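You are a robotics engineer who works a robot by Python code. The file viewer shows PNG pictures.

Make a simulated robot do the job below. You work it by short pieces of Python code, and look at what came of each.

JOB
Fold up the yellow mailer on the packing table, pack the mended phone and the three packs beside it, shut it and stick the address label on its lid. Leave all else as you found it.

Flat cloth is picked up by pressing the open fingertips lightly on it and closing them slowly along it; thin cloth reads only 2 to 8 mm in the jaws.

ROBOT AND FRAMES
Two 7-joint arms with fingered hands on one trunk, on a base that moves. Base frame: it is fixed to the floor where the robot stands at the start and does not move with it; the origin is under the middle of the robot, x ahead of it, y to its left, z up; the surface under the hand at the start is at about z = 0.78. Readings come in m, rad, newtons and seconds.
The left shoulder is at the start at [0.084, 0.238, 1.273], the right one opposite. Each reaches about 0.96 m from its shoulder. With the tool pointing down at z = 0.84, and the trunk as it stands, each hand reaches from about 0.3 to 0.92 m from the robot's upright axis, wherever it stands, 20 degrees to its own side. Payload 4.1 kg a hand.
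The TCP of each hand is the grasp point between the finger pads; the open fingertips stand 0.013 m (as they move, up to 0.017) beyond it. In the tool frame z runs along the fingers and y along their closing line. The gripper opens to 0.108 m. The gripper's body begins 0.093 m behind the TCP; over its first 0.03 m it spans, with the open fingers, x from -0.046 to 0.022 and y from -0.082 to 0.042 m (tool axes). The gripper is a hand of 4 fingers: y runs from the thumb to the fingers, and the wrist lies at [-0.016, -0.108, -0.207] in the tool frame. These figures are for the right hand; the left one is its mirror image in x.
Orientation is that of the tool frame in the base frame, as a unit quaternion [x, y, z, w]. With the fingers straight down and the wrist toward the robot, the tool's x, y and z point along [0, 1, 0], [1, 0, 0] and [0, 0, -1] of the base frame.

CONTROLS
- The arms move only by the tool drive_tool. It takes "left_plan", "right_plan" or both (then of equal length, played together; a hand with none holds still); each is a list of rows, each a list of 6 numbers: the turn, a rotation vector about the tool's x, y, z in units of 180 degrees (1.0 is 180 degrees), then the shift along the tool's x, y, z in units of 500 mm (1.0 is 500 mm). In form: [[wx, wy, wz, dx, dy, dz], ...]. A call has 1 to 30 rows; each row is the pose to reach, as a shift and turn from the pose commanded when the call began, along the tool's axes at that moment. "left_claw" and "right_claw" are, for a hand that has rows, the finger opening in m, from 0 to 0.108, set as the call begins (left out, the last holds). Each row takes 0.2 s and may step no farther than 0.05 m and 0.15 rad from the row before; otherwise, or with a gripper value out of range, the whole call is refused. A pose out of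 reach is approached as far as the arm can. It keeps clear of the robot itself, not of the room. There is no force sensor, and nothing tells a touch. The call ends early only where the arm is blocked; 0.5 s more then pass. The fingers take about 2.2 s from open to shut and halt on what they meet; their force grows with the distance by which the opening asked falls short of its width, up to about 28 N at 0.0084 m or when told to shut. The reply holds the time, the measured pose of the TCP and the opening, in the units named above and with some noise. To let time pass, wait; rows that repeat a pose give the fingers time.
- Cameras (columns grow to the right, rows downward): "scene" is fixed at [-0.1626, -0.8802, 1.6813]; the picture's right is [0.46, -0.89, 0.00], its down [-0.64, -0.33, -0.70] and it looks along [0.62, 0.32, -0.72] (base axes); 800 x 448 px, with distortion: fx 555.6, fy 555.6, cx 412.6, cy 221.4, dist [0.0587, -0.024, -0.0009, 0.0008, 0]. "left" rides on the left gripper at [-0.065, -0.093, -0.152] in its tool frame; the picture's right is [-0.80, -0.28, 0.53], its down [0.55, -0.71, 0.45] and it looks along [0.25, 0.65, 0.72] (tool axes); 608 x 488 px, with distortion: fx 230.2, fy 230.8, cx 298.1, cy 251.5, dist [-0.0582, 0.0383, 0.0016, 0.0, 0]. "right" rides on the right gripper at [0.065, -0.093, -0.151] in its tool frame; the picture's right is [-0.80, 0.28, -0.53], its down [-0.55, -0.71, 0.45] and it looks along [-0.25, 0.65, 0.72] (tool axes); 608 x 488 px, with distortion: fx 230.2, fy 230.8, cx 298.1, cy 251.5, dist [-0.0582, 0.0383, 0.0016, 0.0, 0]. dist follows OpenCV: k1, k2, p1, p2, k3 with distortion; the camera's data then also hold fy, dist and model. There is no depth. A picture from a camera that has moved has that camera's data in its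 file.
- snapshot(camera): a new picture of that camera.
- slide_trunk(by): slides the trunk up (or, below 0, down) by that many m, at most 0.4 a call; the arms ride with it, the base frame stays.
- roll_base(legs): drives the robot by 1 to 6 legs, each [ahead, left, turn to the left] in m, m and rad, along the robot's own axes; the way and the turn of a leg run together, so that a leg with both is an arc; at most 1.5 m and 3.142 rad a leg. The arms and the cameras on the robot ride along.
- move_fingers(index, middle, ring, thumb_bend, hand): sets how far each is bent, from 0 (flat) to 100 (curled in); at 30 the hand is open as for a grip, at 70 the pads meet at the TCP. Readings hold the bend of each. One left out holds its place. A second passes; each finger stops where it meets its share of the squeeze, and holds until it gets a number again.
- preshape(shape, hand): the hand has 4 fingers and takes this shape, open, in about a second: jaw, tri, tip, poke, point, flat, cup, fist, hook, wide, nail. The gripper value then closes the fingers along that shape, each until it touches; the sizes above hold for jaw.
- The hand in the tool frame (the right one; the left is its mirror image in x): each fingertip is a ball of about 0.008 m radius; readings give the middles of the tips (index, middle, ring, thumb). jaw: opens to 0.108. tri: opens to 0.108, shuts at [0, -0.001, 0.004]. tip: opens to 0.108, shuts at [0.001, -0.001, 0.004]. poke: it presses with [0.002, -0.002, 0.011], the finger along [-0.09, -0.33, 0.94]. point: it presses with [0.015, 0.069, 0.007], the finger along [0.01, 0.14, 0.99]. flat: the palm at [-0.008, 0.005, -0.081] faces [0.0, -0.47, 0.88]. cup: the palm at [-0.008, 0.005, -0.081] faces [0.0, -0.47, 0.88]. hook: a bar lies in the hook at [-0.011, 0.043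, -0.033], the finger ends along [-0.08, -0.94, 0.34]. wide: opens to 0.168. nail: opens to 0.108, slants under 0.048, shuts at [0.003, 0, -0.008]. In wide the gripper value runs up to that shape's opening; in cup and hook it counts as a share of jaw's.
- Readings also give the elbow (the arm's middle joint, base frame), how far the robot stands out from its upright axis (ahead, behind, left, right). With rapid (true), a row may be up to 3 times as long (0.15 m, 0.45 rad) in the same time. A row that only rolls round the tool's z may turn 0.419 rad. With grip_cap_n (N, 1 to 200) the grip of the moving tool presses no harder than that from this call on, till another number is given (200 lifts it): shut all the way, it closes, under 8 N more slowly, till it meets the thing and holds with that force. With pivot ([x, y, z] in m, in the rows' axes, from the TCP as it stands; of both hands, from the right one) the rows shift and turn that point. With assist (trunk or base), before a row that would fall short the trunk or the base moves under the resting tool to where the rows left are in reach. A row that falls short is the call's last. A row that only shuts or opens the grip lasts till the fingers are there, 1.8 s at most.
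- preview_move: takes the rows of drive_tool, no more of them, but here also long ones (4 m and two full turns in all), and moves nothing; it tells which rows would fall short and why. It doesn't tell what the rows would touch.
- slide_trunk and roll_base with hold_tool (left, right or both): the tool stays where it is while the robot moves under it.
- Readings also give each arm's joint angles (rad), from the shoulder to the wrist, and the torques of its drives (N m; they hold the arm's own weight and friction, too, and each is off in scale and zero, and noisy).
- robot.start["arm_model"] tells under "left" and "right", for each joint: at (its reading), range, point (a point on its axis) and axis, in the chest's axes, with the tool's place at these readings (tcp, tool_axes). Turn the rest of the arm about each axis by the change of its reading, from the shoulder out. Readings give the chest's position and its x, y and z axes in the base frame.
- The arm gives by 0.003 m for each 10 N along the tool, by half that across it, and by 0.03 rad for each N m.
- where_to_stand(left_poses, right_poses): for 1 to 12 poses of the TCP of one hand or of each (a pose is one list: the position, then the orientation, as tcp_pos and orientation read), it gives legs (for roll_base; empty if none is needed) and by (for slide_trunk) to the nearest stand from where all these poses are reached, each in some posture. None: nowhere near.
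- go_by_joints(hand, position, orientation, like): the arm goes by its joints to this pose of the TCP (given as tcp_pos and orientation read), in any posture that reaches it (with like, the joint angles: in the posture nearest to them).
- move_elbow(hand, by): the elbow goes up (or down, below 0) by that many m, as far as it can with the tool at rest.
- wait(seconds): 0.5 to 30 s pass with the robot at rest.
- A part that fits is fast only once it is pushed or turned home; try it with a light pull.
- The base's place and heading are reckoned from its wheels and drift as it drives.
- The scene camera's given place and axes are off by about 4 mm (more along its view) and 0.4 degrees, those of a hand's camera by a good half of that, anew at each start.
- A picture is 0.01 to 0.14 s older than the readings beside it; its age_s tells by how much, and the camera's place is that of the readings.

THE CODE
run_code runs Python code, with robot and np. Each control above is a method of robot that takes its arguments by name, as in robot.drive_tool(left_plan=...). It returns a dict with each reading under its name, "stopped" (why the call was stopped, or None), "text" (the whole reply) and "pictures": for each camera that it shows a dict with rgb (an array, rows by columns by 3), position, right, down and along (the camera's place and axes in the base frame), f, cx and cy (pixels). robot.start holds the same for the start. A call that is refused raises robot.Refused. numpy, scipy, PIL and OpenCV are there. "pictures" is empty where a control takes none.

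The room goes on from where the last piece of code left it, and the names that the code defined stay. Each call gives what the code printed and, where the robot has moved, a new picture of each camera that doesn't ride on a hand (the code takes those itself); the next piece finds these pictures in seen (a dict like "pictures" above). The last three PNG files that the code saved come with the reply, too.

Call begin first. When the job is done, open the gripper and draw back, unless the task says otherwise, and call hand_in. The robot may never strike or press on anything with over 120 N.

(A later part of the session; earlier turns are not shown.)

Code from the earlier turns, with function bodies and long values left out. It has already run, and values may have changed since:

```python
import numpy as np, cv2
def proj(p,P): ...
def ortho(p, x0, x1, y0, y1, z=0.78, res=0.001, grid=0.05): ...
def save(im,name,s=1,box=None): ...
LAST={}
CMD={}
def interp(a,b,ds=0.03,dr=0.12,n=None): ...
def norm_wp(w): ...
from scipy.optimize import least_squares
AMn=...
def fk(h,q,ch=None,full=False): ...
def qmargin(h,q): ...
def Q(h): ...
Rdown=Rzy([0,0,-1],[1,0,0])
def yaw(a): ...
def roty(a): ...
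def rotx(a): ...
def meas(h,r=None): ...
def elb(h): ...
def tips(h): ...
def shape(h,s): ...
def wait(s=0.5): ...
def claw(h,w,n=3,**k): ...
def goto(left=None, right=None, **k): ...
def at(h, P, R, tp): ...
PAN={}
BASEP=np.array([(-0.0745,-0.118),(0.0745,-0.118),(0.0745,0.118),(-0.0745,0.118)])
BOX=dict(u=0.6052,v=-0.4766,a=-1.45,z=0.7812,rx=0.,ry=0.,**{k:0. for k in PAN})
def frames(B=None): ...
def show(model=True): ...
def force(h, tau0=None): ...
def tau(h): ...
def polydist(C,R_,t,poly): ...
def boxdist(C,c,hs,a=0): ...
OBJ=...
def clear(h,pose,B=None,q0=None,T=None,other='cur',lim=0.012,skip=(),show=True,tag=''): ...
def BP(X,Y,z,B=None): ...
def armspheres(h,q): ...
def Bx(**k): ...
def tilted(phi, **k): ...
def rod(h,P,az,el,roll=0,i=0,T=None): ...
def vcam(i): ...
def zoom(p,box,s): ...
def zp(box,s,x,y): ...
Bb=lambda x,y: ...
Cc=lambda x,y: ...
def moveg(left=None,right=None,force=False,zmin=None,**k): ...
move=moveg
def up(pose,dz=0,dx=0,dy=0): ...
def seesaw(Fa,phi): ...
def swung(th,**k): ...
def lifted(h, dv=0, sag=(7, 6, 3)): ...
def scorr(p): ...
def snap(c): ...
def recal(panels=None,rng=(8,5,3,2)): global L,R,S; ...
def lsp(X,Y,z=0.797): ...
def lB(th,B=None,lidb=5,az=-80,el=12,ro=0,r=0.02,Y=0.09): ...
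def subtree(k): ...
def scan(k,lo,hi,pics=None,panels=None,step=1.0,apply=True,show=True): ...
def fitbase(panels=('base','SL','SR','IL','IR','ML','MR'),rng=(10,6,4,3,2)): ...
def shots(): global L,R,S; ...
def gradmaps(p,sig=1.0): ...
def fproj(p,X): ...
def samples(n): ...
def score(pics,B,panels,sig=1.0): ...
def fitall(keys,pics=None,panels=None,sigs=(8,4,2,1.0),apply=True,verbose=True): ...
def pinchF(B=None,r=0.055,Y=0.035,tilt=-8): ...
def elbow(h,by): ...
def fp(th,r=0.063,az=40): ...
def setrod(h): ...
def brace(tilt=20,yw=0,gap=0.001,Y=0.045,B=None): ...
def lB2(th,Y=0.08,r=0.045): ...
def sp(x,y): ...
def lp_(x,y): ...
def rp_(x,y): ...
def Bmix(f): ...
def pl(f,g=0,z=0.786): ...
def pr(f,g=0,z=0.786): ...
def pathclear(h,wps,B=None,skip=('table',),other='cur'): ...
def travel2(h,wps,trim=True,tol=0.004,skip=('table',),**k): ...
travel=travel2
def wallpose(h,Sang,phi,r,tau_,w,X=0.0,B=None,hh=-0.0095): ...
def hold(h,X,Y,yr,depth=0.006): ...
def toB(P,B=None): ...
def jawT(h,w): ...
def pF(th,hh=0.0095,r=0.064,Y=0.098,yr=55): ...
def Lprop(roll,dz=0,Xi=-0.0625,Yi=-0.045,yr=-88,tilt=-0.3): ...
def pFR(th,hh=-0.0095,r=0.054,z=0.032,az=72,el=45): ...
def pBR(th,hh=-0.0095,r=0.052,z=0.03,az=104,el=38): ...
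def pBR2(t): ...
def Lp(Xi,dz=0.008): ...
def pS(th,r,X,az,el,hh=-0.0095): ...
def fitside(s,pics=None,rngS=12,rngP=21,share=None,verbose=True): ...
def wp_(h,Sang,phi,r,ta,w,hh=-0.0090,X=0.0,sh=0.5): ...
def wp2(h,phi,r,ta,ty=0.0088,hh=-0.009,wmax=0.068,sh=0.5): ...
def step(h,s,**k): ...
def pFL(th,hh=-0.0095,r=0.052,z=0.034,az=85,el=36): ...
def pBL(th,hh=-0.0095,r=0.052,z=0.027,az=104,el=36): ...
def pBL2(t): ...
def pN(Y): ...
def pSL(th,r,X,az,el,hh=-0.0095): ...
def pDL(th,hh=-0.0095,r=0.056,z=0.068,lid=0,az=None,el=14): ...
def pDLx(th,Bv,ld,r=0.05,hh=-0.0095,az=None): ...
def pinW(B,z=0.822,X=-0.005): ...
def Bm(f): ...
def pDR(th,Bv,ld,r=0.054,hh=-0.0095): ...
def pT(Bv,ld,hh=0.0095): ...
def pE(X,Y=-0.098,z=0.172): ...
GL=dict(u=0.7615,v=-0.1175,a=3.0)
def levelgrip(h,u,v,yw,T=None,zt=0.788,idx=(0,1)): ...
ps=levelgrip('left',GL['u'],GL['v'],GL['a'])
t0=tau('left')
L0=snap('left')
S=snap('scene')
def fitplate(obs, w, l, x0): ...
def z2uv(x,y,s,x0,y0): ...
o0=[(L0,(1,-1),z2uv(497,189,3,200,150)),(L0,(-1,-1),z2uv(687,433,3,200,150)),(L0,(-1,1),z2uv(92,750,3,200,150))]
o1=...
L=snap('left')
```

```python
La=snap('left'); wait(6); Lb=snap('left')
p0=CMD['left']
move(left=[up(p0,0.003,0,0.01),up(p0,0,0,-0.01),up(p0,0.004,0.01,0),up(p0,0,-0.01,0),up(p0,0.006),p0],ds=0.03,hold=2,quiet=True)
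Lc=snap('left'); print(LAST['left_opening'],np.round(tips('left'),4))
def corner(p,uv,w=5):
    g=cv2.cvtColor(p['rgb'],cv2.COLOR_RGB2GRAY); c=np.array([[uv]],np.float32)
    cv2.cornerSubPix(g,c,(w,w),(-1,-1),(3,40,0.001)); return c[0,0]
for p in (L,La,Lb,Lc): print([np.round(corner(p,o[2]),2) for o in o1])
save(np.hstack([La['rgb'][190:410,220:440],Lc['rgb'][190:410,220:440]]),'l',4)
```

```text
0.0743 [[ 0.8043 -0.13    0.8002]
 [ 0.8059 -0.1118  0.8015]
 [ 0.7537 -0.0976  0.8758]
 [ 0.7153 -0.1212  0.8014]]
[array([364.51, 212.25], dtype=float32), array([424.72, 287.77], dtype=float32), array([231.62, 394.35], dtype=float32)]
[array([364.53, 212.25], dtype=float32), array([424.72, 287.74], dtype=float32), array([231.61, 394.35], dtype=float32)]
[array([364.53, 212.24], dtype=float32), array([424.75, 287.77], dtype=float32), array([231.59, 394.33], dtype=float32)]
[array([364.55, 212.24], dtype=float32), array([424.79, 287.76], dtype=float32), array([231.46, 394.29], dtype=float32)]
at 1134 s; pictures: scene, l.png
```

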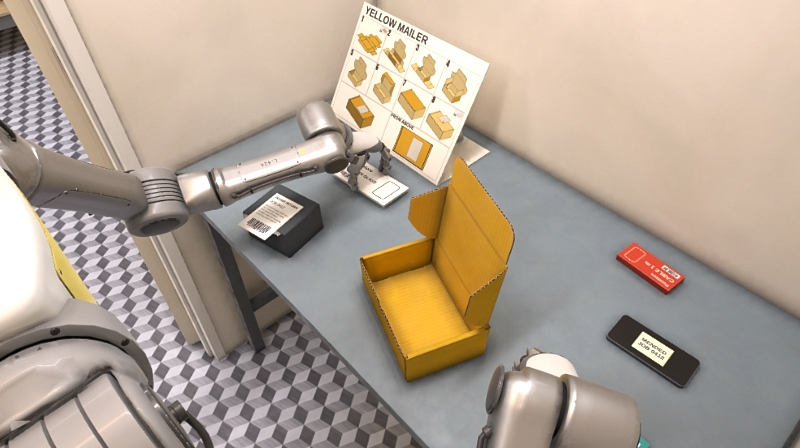

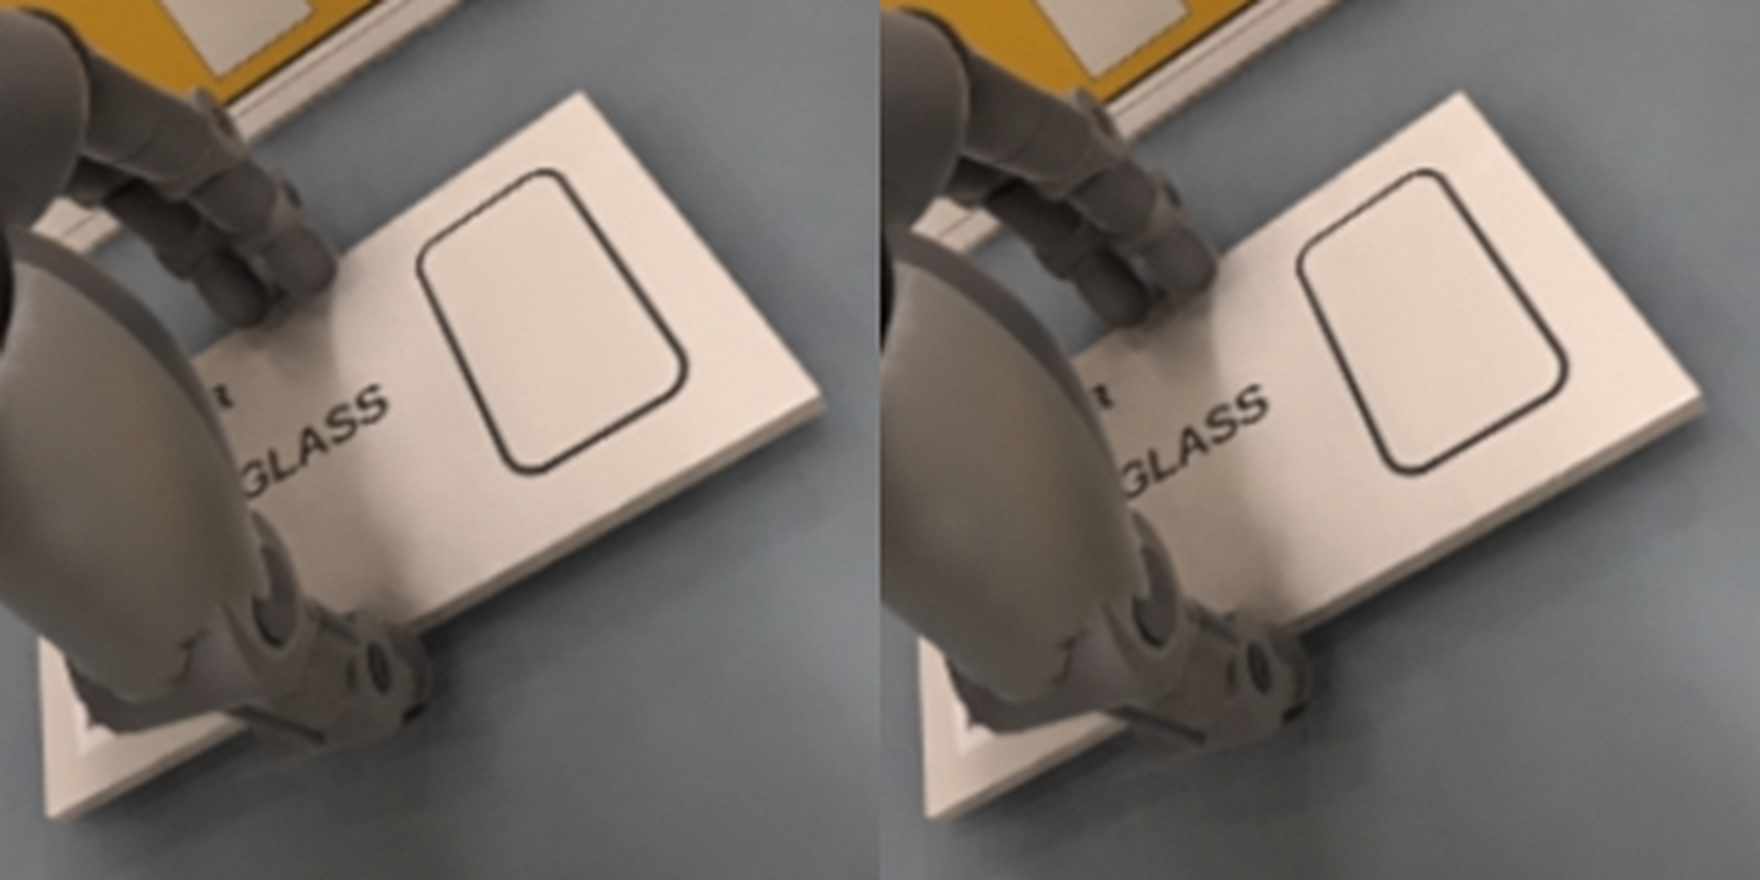

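```python
code='''
HELD={}
def boxpts(w,l,t,n=5):
    xs=np.linspace(-w/2,w/2,n); ys=np.linspace(-l/2,l/2,2*n)
    P=[(x,y,z) for x in xs for y in (-l/2,l/2) for z in (0,-t)]+[(x,y,z) for x in (-w/2,w/2) for y in ys for z in (0,-t)]
    return np.array(P)
def sethold(h,c,Ro,w,l,t,pose=None):
    p,R_=pose or meas(h); HELD[h]=dict(c=R_.inv().apply(np.array(c)-p),R=R_.inv()*Ro,w=w,l=l,t=t)
def heldpose(h,c,Ro):
    H=HELD[h]; R_=Ro*H['R'].inv(); return (np.array(c,float)-R_.apply(H['c']),R_)
def heldnow(h,pose=None):
    H=HELD[h]; p,R_=pose or meas(h); return p+R_.apply(H['c']),R_*H['R']
def heldclear(h,pose,skip=()):
    H=HELD[h]; c,Ro=heldnow(h,pose); C=c+Ro.apply(boxpts(H['w'],H['l'],H['t'],9)); out=[]
    for k,(R_,t_) in frames().items():
        if k in skip: continue
        out.append((polydist(C,R_,t_,BASEP if k=='base' else PAN[k][3]).min()-0.001,k))
    for k,o in OBJ.items():
        if k not in skip: out.append((boxdist(C,*o).min(),k))
    out.sort(); return out
def carrycheck(h,wps,skip=('table',),start=None):
    q=Q(h); cur=start or CMD[h]
    for j,w in enumerate(norm_wp(wps)):
        w1=(9,);w2=(9,);mm=9;em=0;ev=[]
        for ps in interp(cur,w,0.01,0.08):
            q,o=clear(h,ps,q0=q,show=False,skip=skip); w1=min(w1,o[0][:3]); mm=min(mm,qmargin(h,q).min()); em=max(em,np.linalg.norm(fk(h,q)[0]-ps[0])); ev.append(fk(h,q,full=True)[2][3][1])
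            if h in HELD: w2=min(w2,heldclear(h,ps,skip)[0])
        print(j,np.round(w[0],3),'hand %.0f'%(w1[0]*1000),w1[1:],'held %.0f'%(w2[0]*1000),w2[1:],'marg %.2f ikerr %.3f elbV %.2f..%.2f'%(mm,em,min(ev),max(ev)))
        cur=w
'''
open('lib19.py','w').write(code); exec(code)
o2=[(Lc,o[1],corner(Lc,o[2])) for o in o1]
x=fitplate(o2,0.087,0.174,[0.76,-0.117,0.795,3,0,0])
m=meas('left'); Tm=tips('left'); mid=(Tm[:2].mean(0)+Tm[3])/2
sethold('left',[mid[0],x[1],mid[2]-0.0075],yaw(x[3]),0.087,0.174,0.005); print(HELD['left']['c'])
a=BOX['a']
wG=[heldpose('left',[0.76,-0.118,0.895],yaw(3)),heldpose('left',[0.70,-0.17,0.895],yaw(-8)),heldpose('left',BP(-0.065,0.25,0.895),yaw(a)),heldpose('left',BP(-0.065,0.0,0.895),yaw(a)),heldpose('left',BP(0.0,0.0,0.885),yaw(a)),heldpose('left',BP(0.0,0.0,0.789),yaw(a))]
carrycheck('left',wG,skip=('table','base'))
```

```text
plate [ 0.7633 -0.1184  0.7922  3.0386 -0.4361  3.176 ] res [-0.  0. -0. -0. -0.  0.]
[[ 0.8021 -0.0292  0.7891]
 [ 0.8113 -0.203   0.7905]
 [ 0.7246 -0.2075  0.7953]
 [ 0.7154 -0.0338  0.794 ]]
[ 0.0051 -0.0002  0.0108]
0 [ 0.76  -0.123  0.906] hand 48 ('card', 'middleP') held 56 ('card',) marg 0.68 ikerr 0.000 elbV -0.06..-0.04
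1 [ 0.699 -0.175  0.906] hand 55 ('card', 'middleP') held 65 ('card',) marg 0.62 ikerr 0.000 elbV -0.04..-0.04
2 [ 0.613 -0.219  0.906] hand 50 ('disp', 'thumbD') held 35 ('disp',) marg 0.48 ikerr 0.000 elbV -0.04..-0.02
3 [ 0.515 -0.449  0.906] hand 27 ('DL', 'middleM') held 28 ('ML',) marg 0.37 ikerr 0.000 elbV -0.17..-0.02
4 [ 0.575 -0.475  0.896] hand 28 ('lid', 'middleM') held 24 ('DL',) marg 0.39 ikerr 0.000 elbV -0.19..-0.17
5 [ 0.575 -0.475  0.8  ] hand 12 ('F', 'thumbM') held 23 ('IR',) marg 0.45 ikerr 0.000 elbV -0.19..-0.18
at 1134 s; pictures: none, as the robot has not moved
```

```python
move(left=wG[0],ds=0.012,quiet=True); print(LAST['left_opening'])
move(left=wG[1:4],ds=0.015,dr=0.05,quiet=True); print(LAST['left_opening'])
goto(left=wG[4],ds=0.012)
shots(); print([np.round(corner(L,o[2]),2) for o in o1])
show()
```

```text
0.0644
0.0692
left err mm [ 1.9 -2.   0. ] rot [-0.002  0.005  0.001] open 0.0692
[array([364.5, 211.5], dtype=float32), array([424.5 , 287.17], dtype=float32), array([232.17, 392.17], dtype=float32)]
at 1147 s; pictures: scene, s.png, lr.png
```

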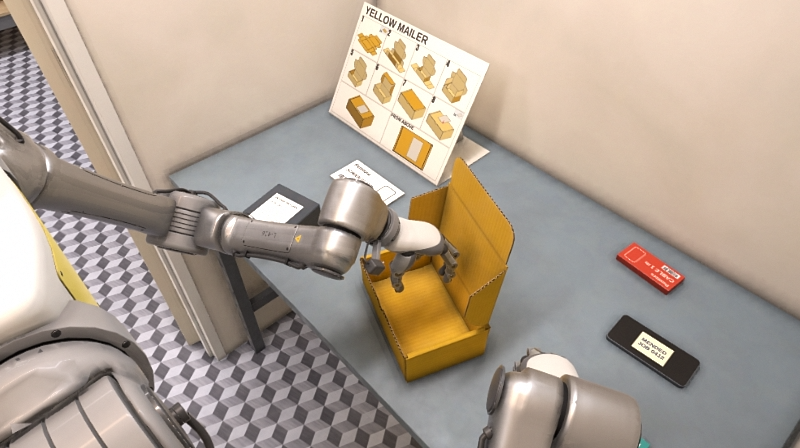

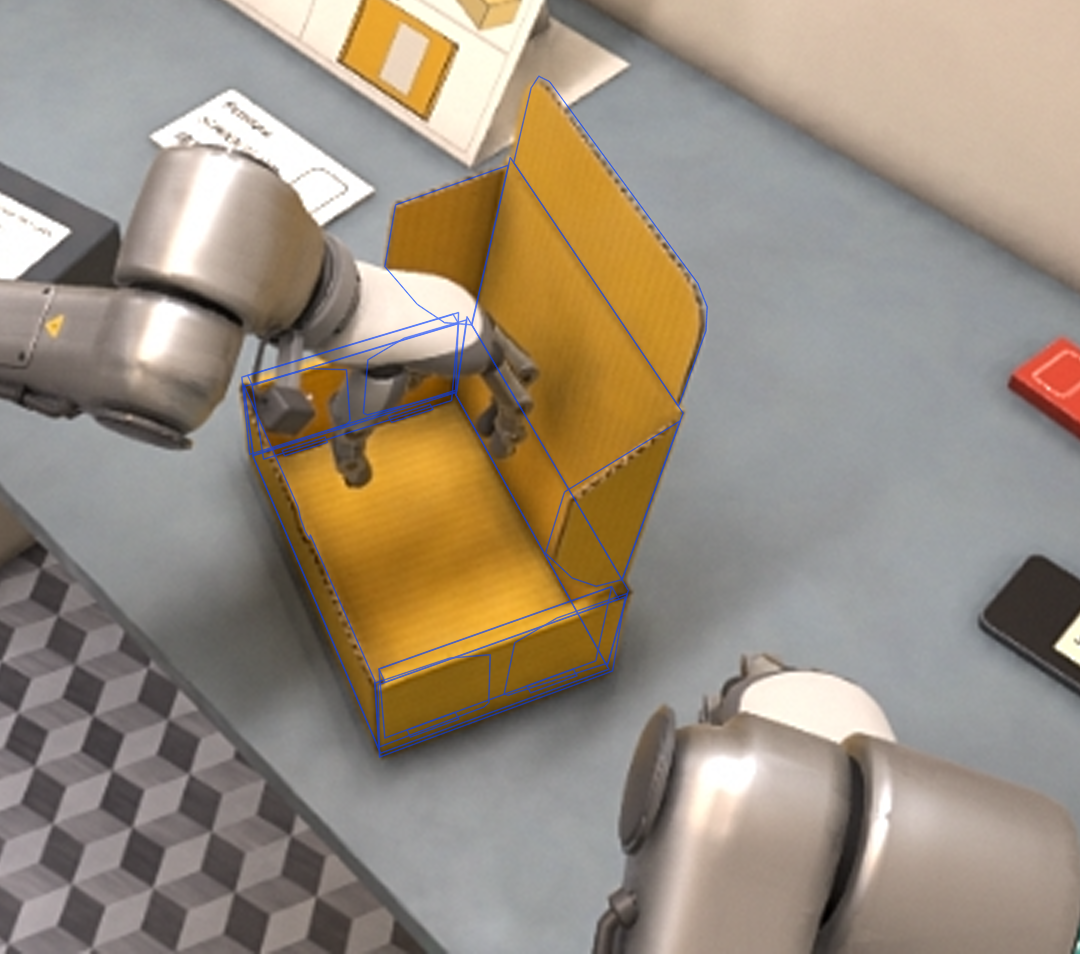

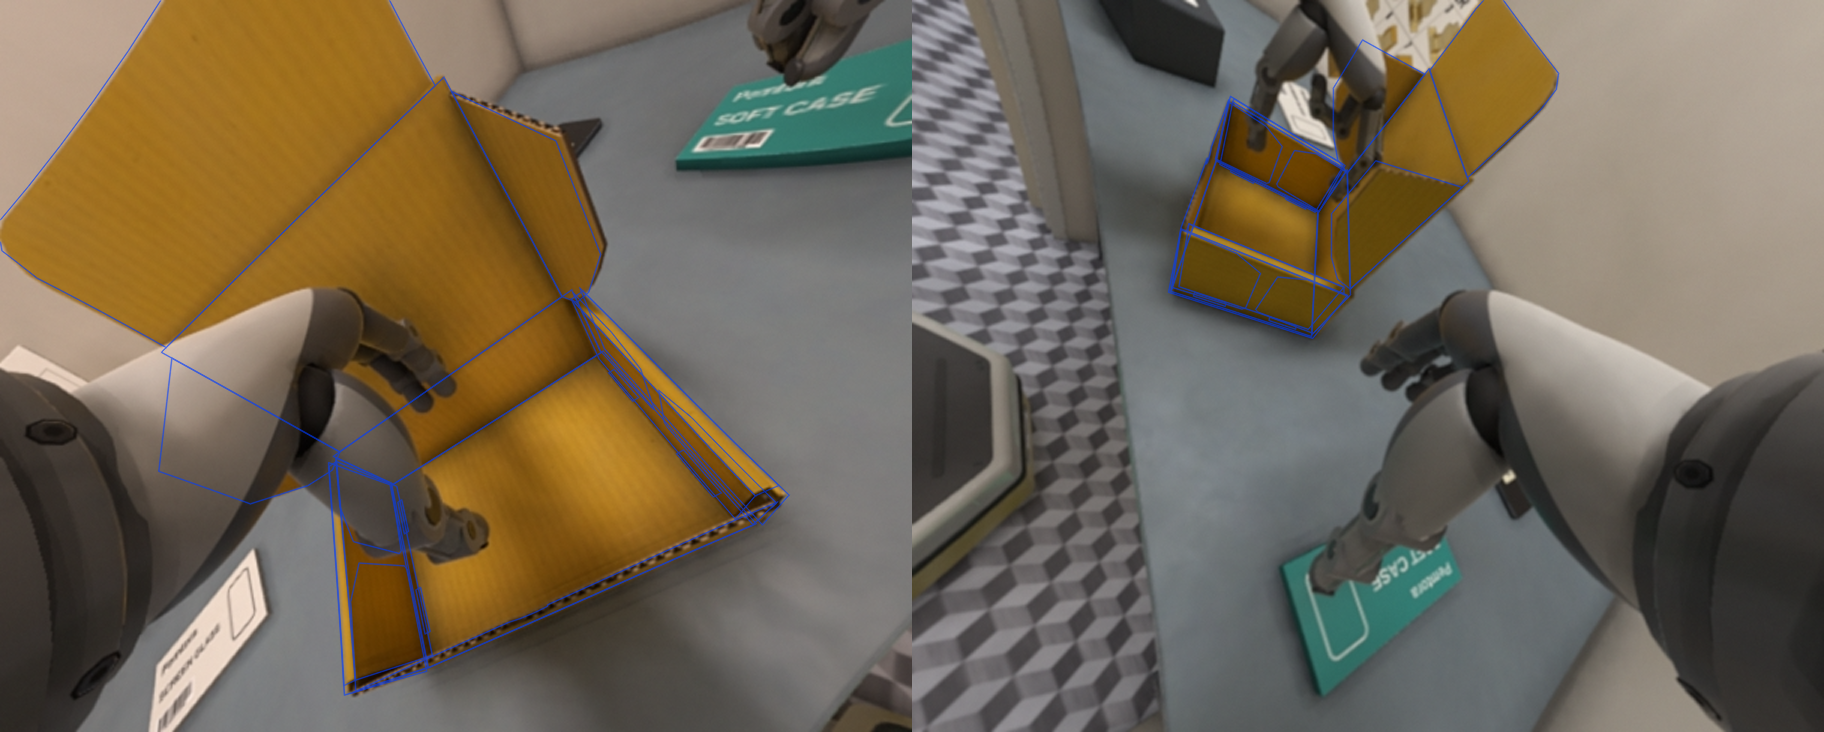

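```python
HELD.clear()
fitall(['u','v','a','F','B','lid','DL','DR'],sigs=(4,2,1.0)); a=BOX['a']
shape('left','jaw'); claw('left',0.04,8,grip_cap_n=15)
def pinF(B,Y=0.0,z=0.828): return (BP(-0.075,Y,z,B),yaw(B['a'])*Rdown)
B1=Bx(u=0.60,v=-0.52,a=0.0)
for B in (BOX,B1):
    clear('left',pinF(B),B=B,lim=0.03)
save(ortho(S,0.66,0.88,-0.25,0.02,0.783,0.0004,0.02),'o1')
```

```text
{'u': 0.5773, 'v': -0.4703, 'a': -22.5, 'F': 88.4, 'B': 85.6, 'lid': -3.8, 'DL': 84.3, 'DR': 77.6} score 1.54
 left ik 0.000 marg 0.57 elb [ 0.26 -0.1   0.94] | F-thumbD 18
 left ik 0.000 marg 0.39 elb [ 0.27 -0.22  0.94] | F-thumbD 18
at 1151 s; pictures: scene, o1.png
```

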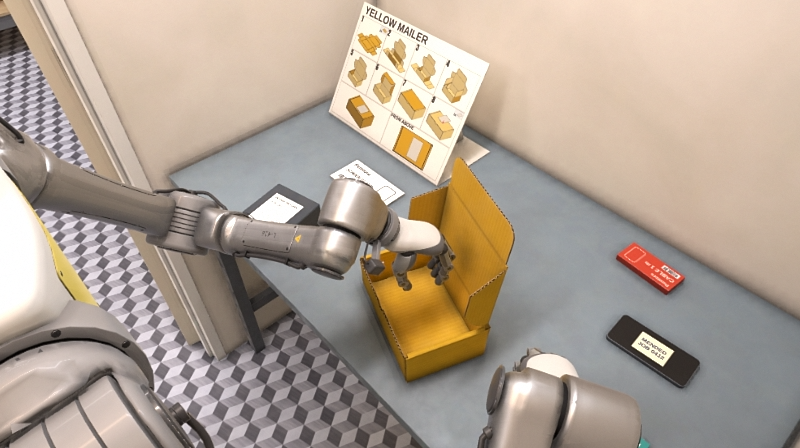

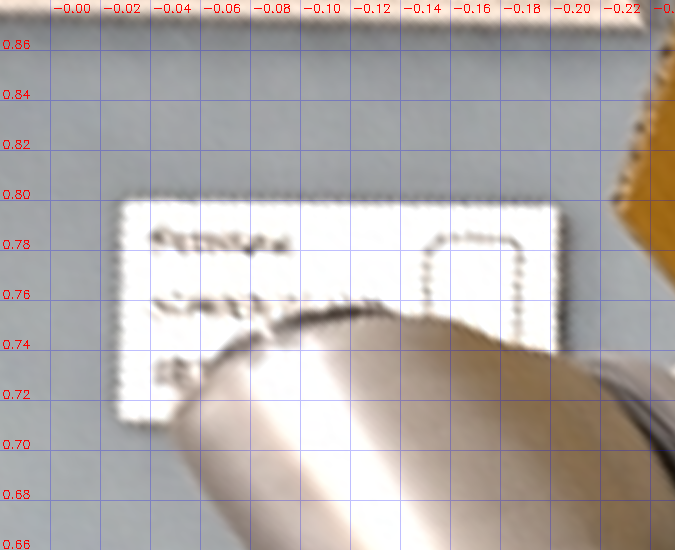

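```python
p=pinF(BOX)
goto(left=up(p,0.06),quiet=True); move(left=p,ds=0.015,quiet=True)
claw('left',0.0,8,grip_cap_n=15); print(LAST['left_opening'])
B1=Bx(u=0.60,v=-0.52,a=1.0)
move(left=pinF(B1),ds=0.008,dr=0.04,hold=2)
claw('left',0.04,8)
move(left=up(CMD['left'],0.07),ds=0.02,quiet=True)
BOX.update(u=0.60,v=-0.52,a=0.0)
shots(); fitall(['u','v','a']); fitall(['u','v','a','F','B','lid','DL','DR'],sigs=(2,1.0)); a=BOX['a']; show()
```

```text
0.0004
left err mm [-1.1  1.9 -0.2] rot [-0.001 -0.002 -0.003] open 0.0004
{'u': 0.5984, 'v': -0.5235, 'a': -1.8} score 1.34
{'u': 0.5992, 'v': -0.5238, 'a': -2.0, 'F': 87.9, 'B': 86.3, 'lid': -3.4, 'DL': 84.3, 'DR': 77.9} score 1.37
at 1166 s; pictures: scene, s.png, lr.png
```

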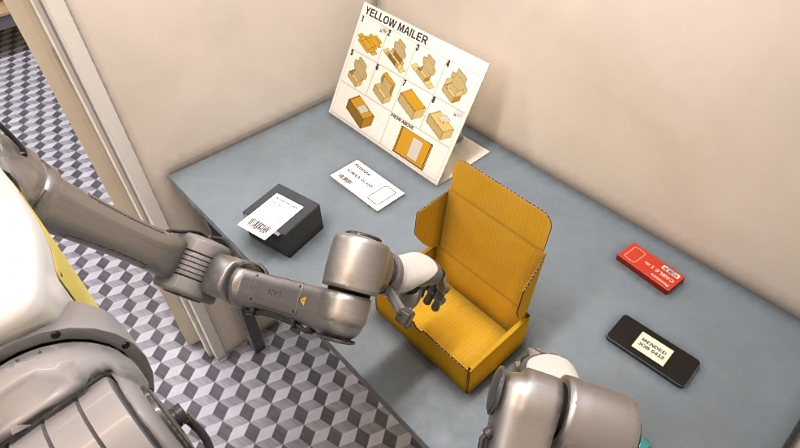

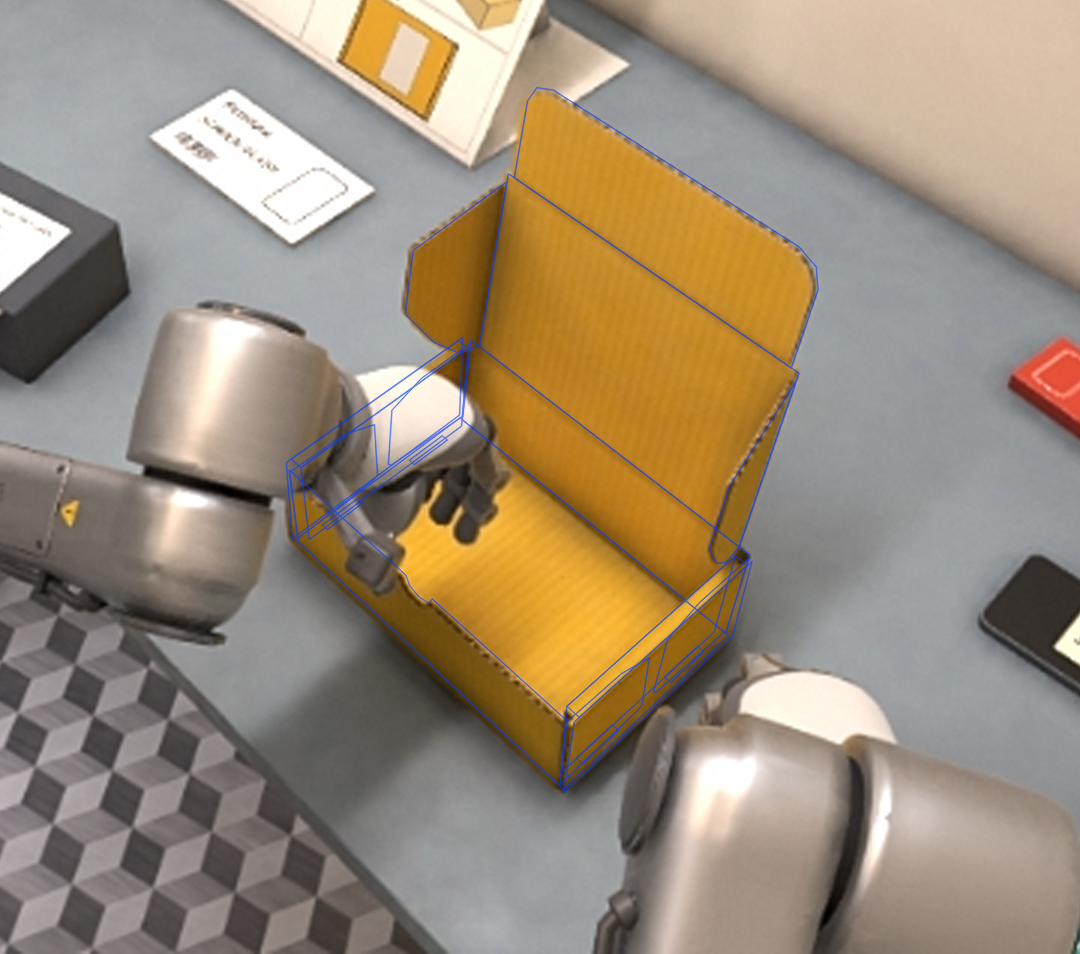

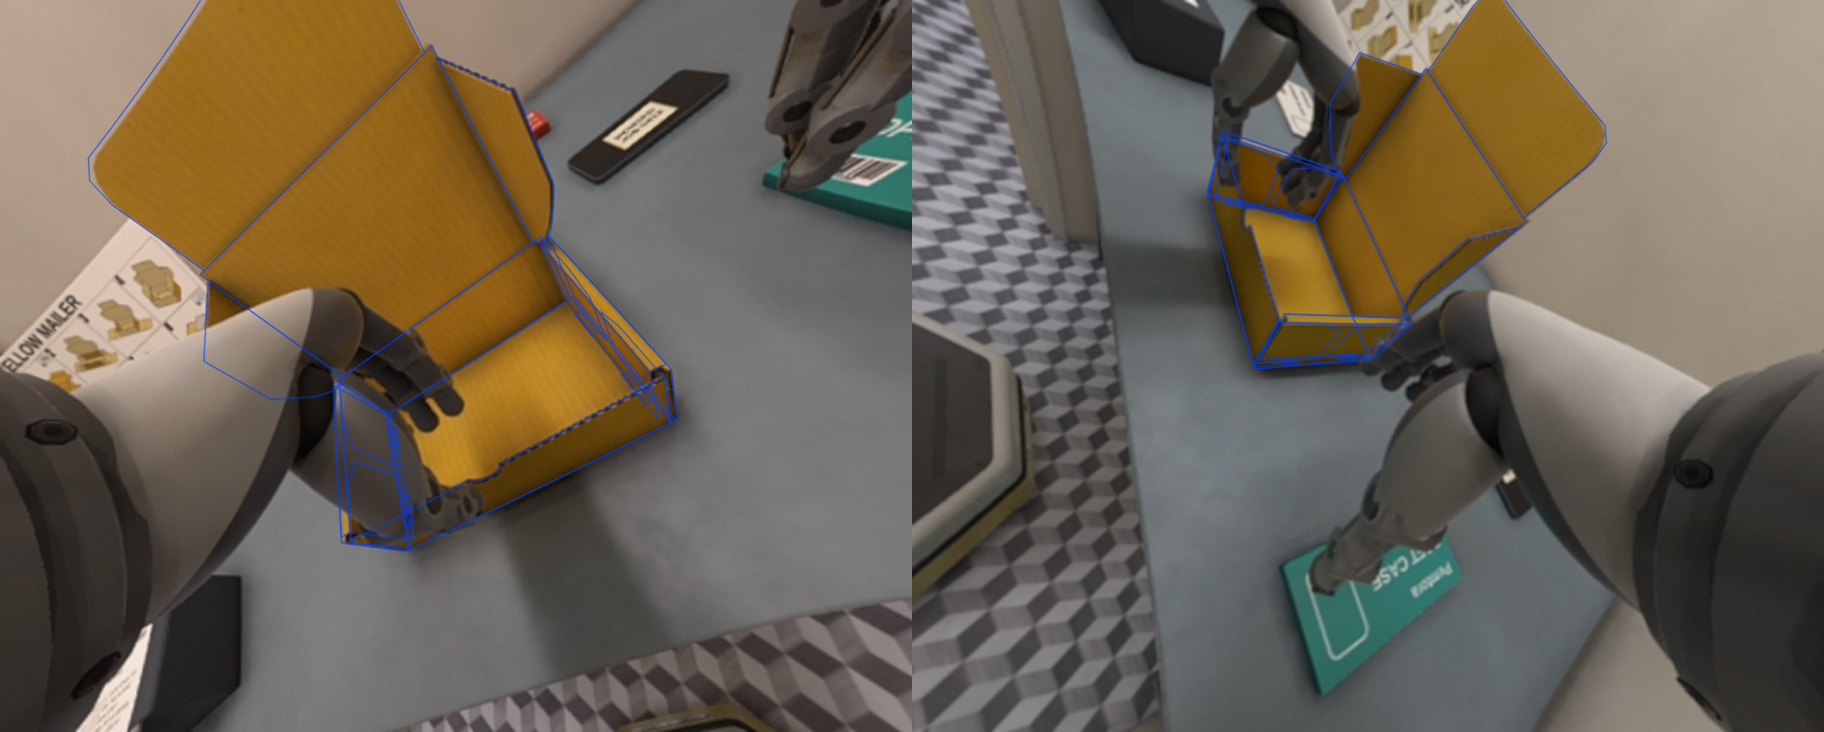

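```python
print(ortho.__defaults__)
save(ortho(S,0.36,0.88,-0.45,0.02,0.783,0.0006,0.05),'o1')
TT=np.array([[-0.0088,0.0513,0.0042],[0.0106,0.0514,0.004],[0.0262,-0.008,-0.059],[0.0055,-0.0507,0.002]])
path=[(0.755,-0.115,-0.5),(0.755,-0.20,-25),(0.72,-0.27,-65),(0.64,-0.29,-90),(0.55,-0.29,-91.6),(0.445,-0.29,-91.6),(0.395,-0.29,-91.6)]
q=Q('left')
q,_=clear('left',levelgrip('left',0.60,-0.30,-0.5,T=TT,zt=0.9),q0=q,T=TT,lim=0.04,skip=('table',))
for u,v,y in path:
    q,_=clear('left',levelgrip('left',u,v,y,T=TT),q0=q,T=TT,lim=0.04,skip=('table',)); print(np.round(q,2))
print(AMn['left']['rg'].T)
```

```text
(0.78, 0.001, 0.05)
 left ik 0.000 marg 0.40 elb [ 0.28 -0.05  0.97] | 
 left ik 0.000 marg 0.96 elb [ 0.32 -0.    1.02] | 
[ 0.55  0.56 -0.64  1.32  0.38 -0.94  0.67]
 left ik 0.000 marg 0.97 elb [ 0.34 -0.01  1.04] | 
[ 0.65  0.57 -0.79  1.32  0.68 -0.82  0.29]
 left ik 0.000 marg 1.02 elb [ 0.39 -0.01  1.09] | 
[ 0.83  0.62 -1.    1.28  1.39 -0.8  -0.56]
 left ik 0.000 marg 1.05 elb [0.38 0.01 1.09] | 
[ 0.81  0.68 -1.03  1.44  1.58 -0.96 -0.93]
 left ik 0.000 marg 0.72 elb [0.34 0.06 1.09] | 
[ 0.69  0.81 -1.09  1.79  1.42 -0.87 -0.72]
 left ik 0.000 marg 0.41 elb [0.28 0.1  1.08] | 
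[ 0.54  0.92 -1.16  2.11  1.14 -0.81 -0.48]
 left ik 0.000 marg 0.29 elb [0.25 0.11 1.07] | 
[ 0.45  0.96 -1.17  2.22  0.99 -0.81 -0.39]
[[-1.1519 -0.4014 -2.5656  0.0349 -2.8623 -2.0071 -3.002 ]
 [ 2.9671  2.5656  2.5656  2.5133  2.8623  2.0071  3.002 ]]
at 1166 s; pictures: o1.png
```

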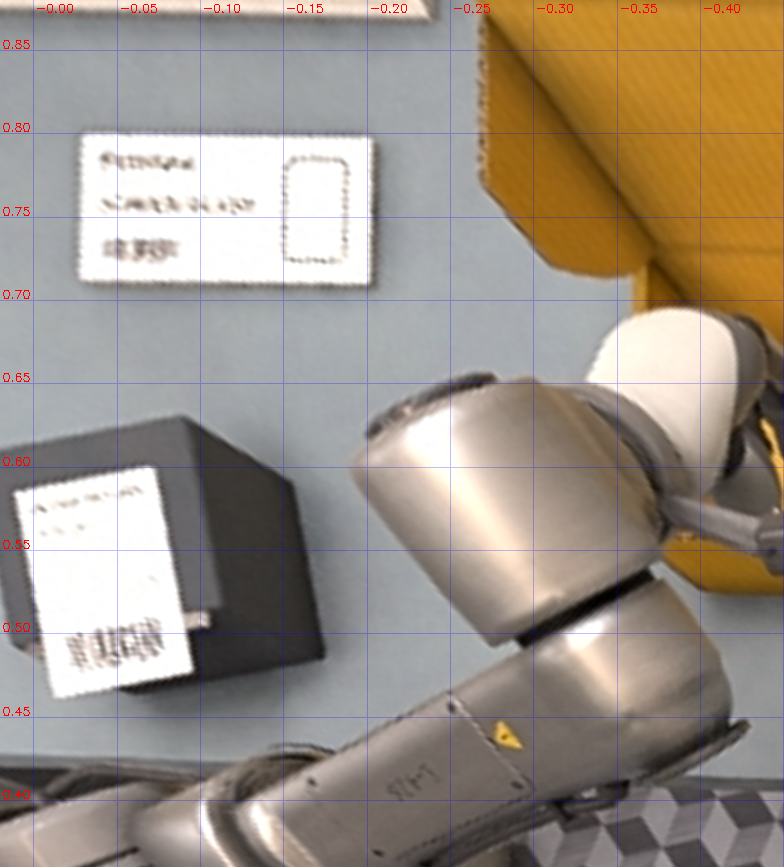

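```python
GL=dict(u=0.7555,v=-0.1155,a=-0.7)
ps=levelgrip('left',GL['u'],GL['v'],GL['a'],T=TT)
travel('left',[(np.array([0.54,-0.33,0.93]),Rdown),(np.array([0.70,-0.16,0.93]),Rdown),up(ps,0.05)])
shape('left','tri'); claw('left',0.104,6)
goto(left=up(ps,0.010),ds=0.015); t0=tau('left')
L=snap('left'); save(ortho(L,0.68,0.85,-0.23,-0.0,0.783,0.0004,0.02),'o1'); print(tips('left'))
```

```text
left err mm [-0.9 -0.   0.2] rot [-0.003 -0.004  0.002] open 0.1043
[[ 0.8115 -0.1285  0.7983]
 [ 0.8144 -0.1106  0.7993]
 [ 0.7445 -0.0919  0.8614]
 [ 0.6944 -0.1118  0.7969]]
at 1182 s; pictures: scene, o1.png
```

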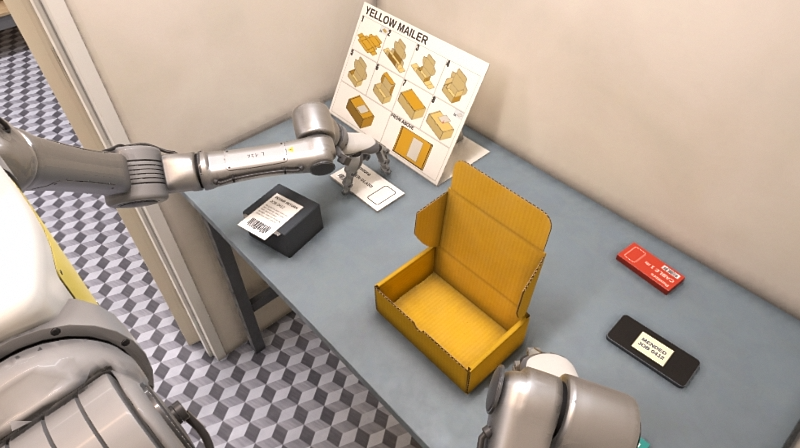

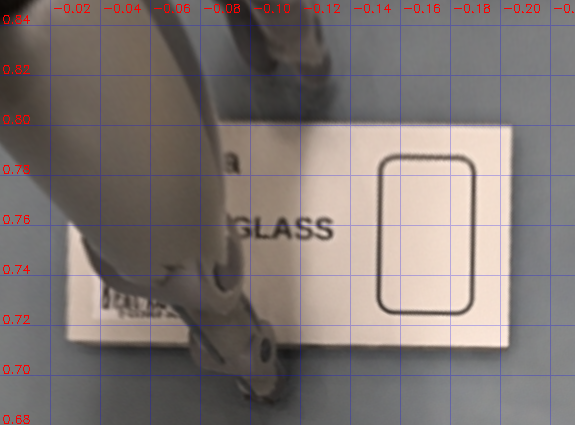

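```python
ps=up(ps,0,0.001,0)
move(left=up(ps,-0.0005),ds=0.003,hold=2,quiet=True)
claw('left',0.077,9,grip_cap_n=4); print(LAST['left_opening'],np.round(tips('left')[:,2],4),np.round(force('left',t0),1))
wp=[levelgrip('left',u,v,y,T=TT,zt=0.788) for u,v,y in path]
move(left=wp[1],ds=0.012,dr=0.06,quiet=True); print(LAST['left_opening'],np.round(tips('left')[:,2],4))
move(left=wp[2],ds=0.012,dr=0.06,quiet=True); print(LAST['left_opening'],np.round(tips('left')[:,2],4),elb('left'))
L=snap('left'); save(L,'l',1.5)
```

```text
0.0809 [0.7883 0.7879 0.8578 0.7884] [-1.2  0.8  2.8]
0.0833 [0.7904 0.79   0.8599 0.7888]
0.0807 [0.7908 0.7903 0.8598 0.7896] [ 0.3786 -0.0222  1.0667]
at 1190 s; pictures: scene, l.png
```

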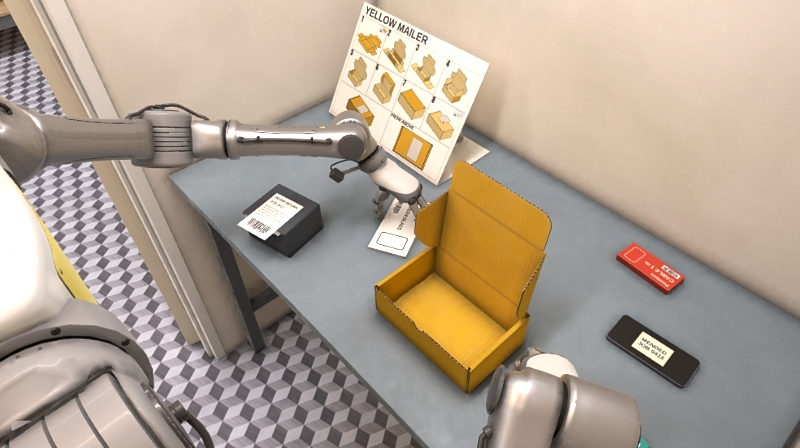

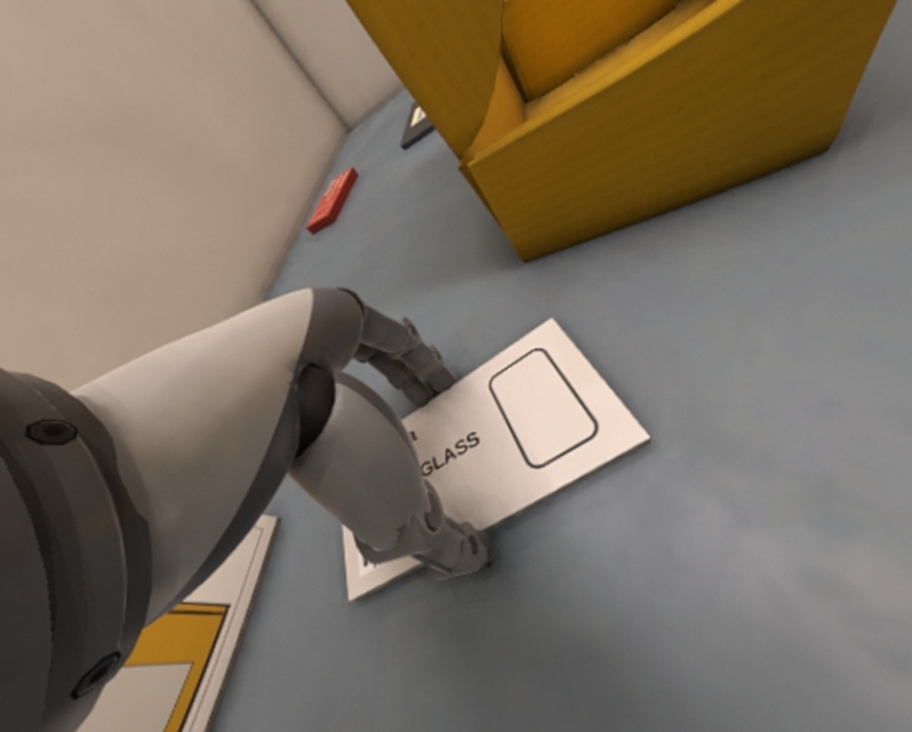

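```python
wp=[levelgrip('left',u,v,y,T=TT,zt=0.787) for u,v,y in path]
move(left=wp[3],ds=0.012,dr=0.06,quiet=True); print(LAST['left_opening'],np.round(tips('left')[:,2],4),elb('left'))
move(left=levelgrip('left',0.52,-0.29,-91.6,T=TT,zt=0.787),ds=0.012,dr=0.06,quiet=True); print(LAST['left_opening'],np.round(tips('left'),4),elb('left'))
L=snap('left'); S=snap('scene'); save(np.hstack([ortho(p,0.33,0.64,-0.42,-0.16,0.781,0.0005,0.02) for p in (L,S)]),'o1'); save(L,'l',1.5)
```

```text
0.0794 [0.788  0.7883 0.8582 0.7884] [0.3635 0.0017 1.0664]
0.0794 [[ 0.5082 -0.337   0.7885]
 [ 0.5256 -0.3367  0.7889]
 [ 0.5452 -0.2831  0.8588]
 [ 0.5263 -0.2402  0.7889]] [0.2973 0.0633 1.052 ]
at 1195 s; pictures: scene, o1.png, l.png
```

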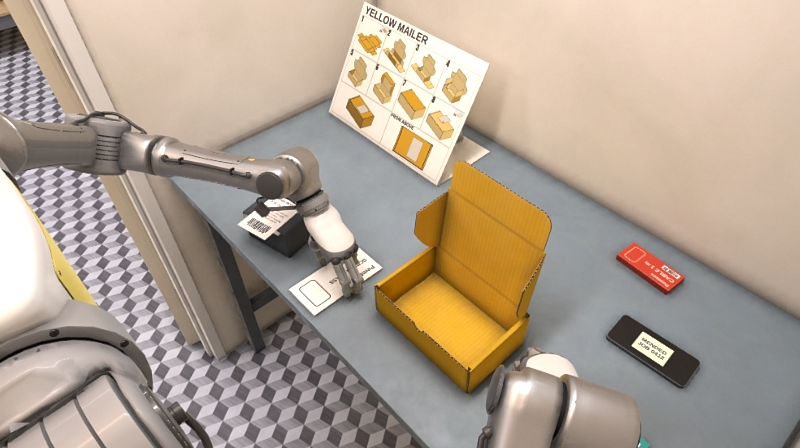

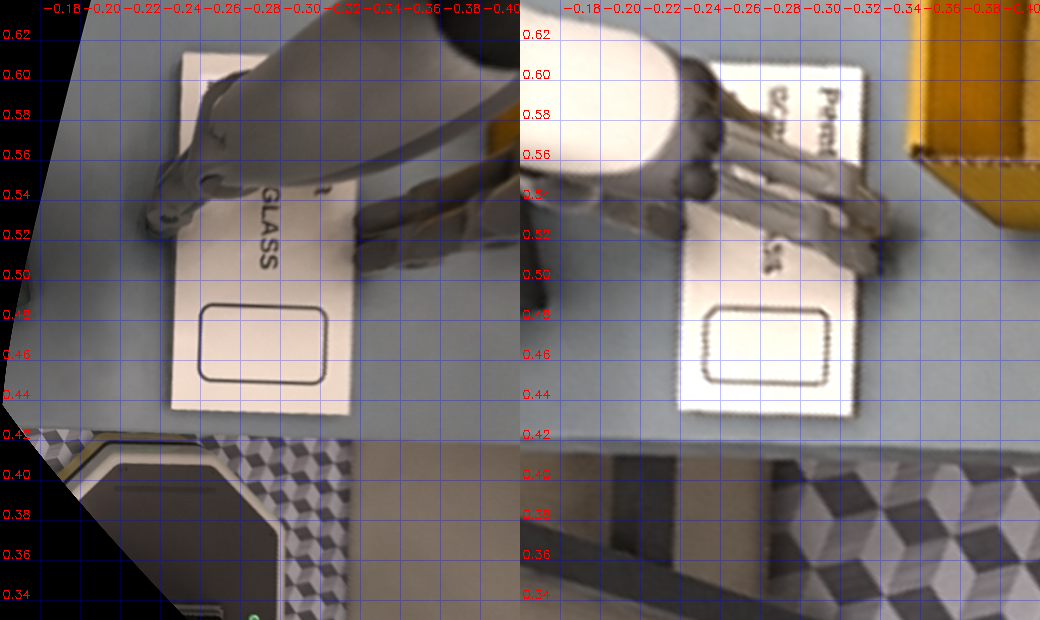

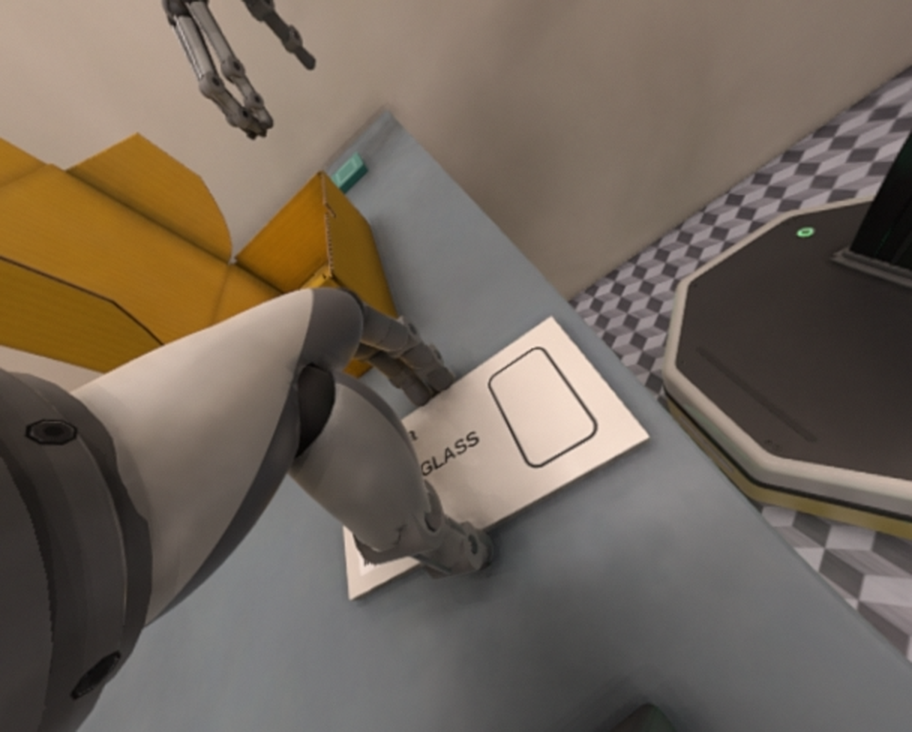

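```python
p1=up(CMD['left'],0,-0.081,0.002)
move(left=p1,ds=0.008,hold=2,quiet=True); print(LAST['left_opening'],elb('left'))
claw('left',0.104,7)
move(left=up(p1,0.02),ds=0.008,quiet=True)
L=snap('left'); save(ortho(L,0.33,0.56,-0.40,-0.18,0.782,0.0004,0.02),'o1'); print(tips('left'))
```

```text
0.082 [0.2428 0.0919 1.0466]
[[ 0.4243 -0.3447  0.8072]
 [ 0.444  -0.3477  0.8074]
 [ 0.4637 -0.2793  0.8701]
 [ 0.4442 -0.2284  0.8068]]
at 1202 s; pictures: scene, o1.png
```

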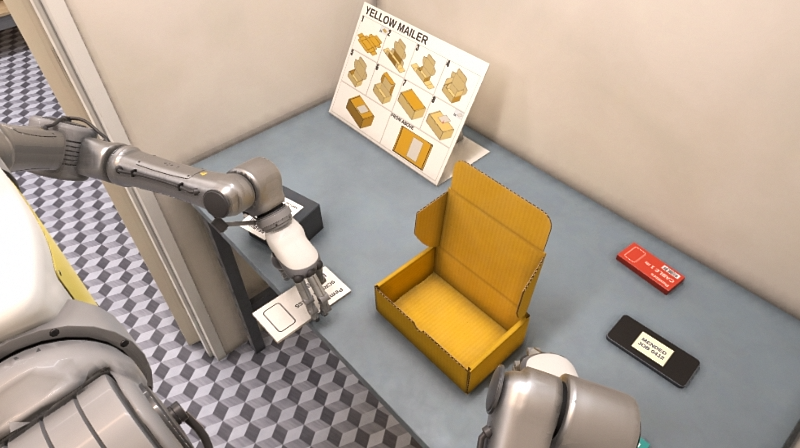

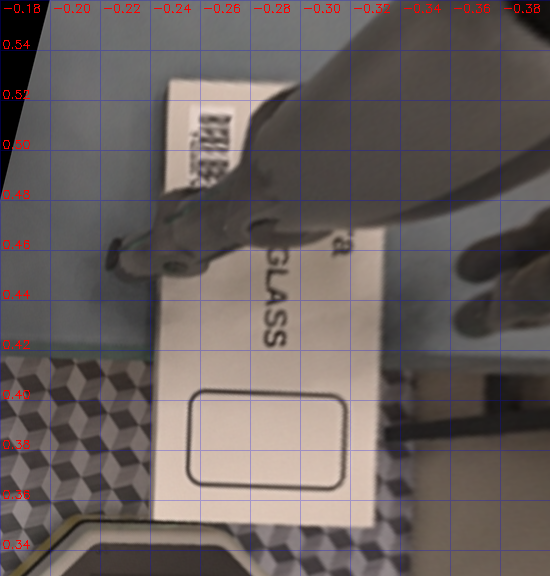

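```python
ps=levelgrip('left',0.4005,-0.2872,-91.6,T=TT,zt=0.7805)
clear('left',ps,lim=0.02)
goto(left=up(ps,0.022),ds=0.012); print(tips('left')); t0=tau('left')
move(left=ps,ds=0.005,hold=2,quiet=True); print(np.round(tips('left'),4),np.round(force('left',t0),1))
L0=snap('left')
claw('left',0.074,9,grip_cap_n=12); wait(0.5); print(LAST['left_opening'],np.round(tips('left'),4))
L=snap('left'); S=snap('scene')
save(np.hstack([L0['rgb'][150:440,180:460],L['rgb'][150:440,180:460]]),'l',3); save(S,'s',6,box=(240,255,370,355))
```

```text
left ik 0.000 marg 0.32 elb [0.22 0.1  1.03] | table-middleD 3
left err mm [ 0.2 -1.2  1.4] rot [ 0.001 -0.004 -0.003] open 0.1022
[[ 0.3858 -0.3456  0.8036]
 [ 0.4055 -0.3486  0.8039]
 [ 0.425  -0.2808  0.8673]
 [ 0.4059 -0.2293  0.8044]]
[[ 0.3838 -0.3447  0.7807]
 [ 0.4035 -0.3477  0.781 ]
 [ 0.423  -0.2799  0.8444]
 [ 0.4039 -0.2284  0.7815]] [ 1.  -1.4 -2.8]
0.0808 [[ 0.3857 -0.3364  0.7791]
 [ 0.4042 -0.3371  0.7813]
 [ 0.4226 -0.2816  0.8548]
 [ 0.4019 -0.2393  0.7799]]
at 1209 s; pictures: scene, l.png, s.png
```

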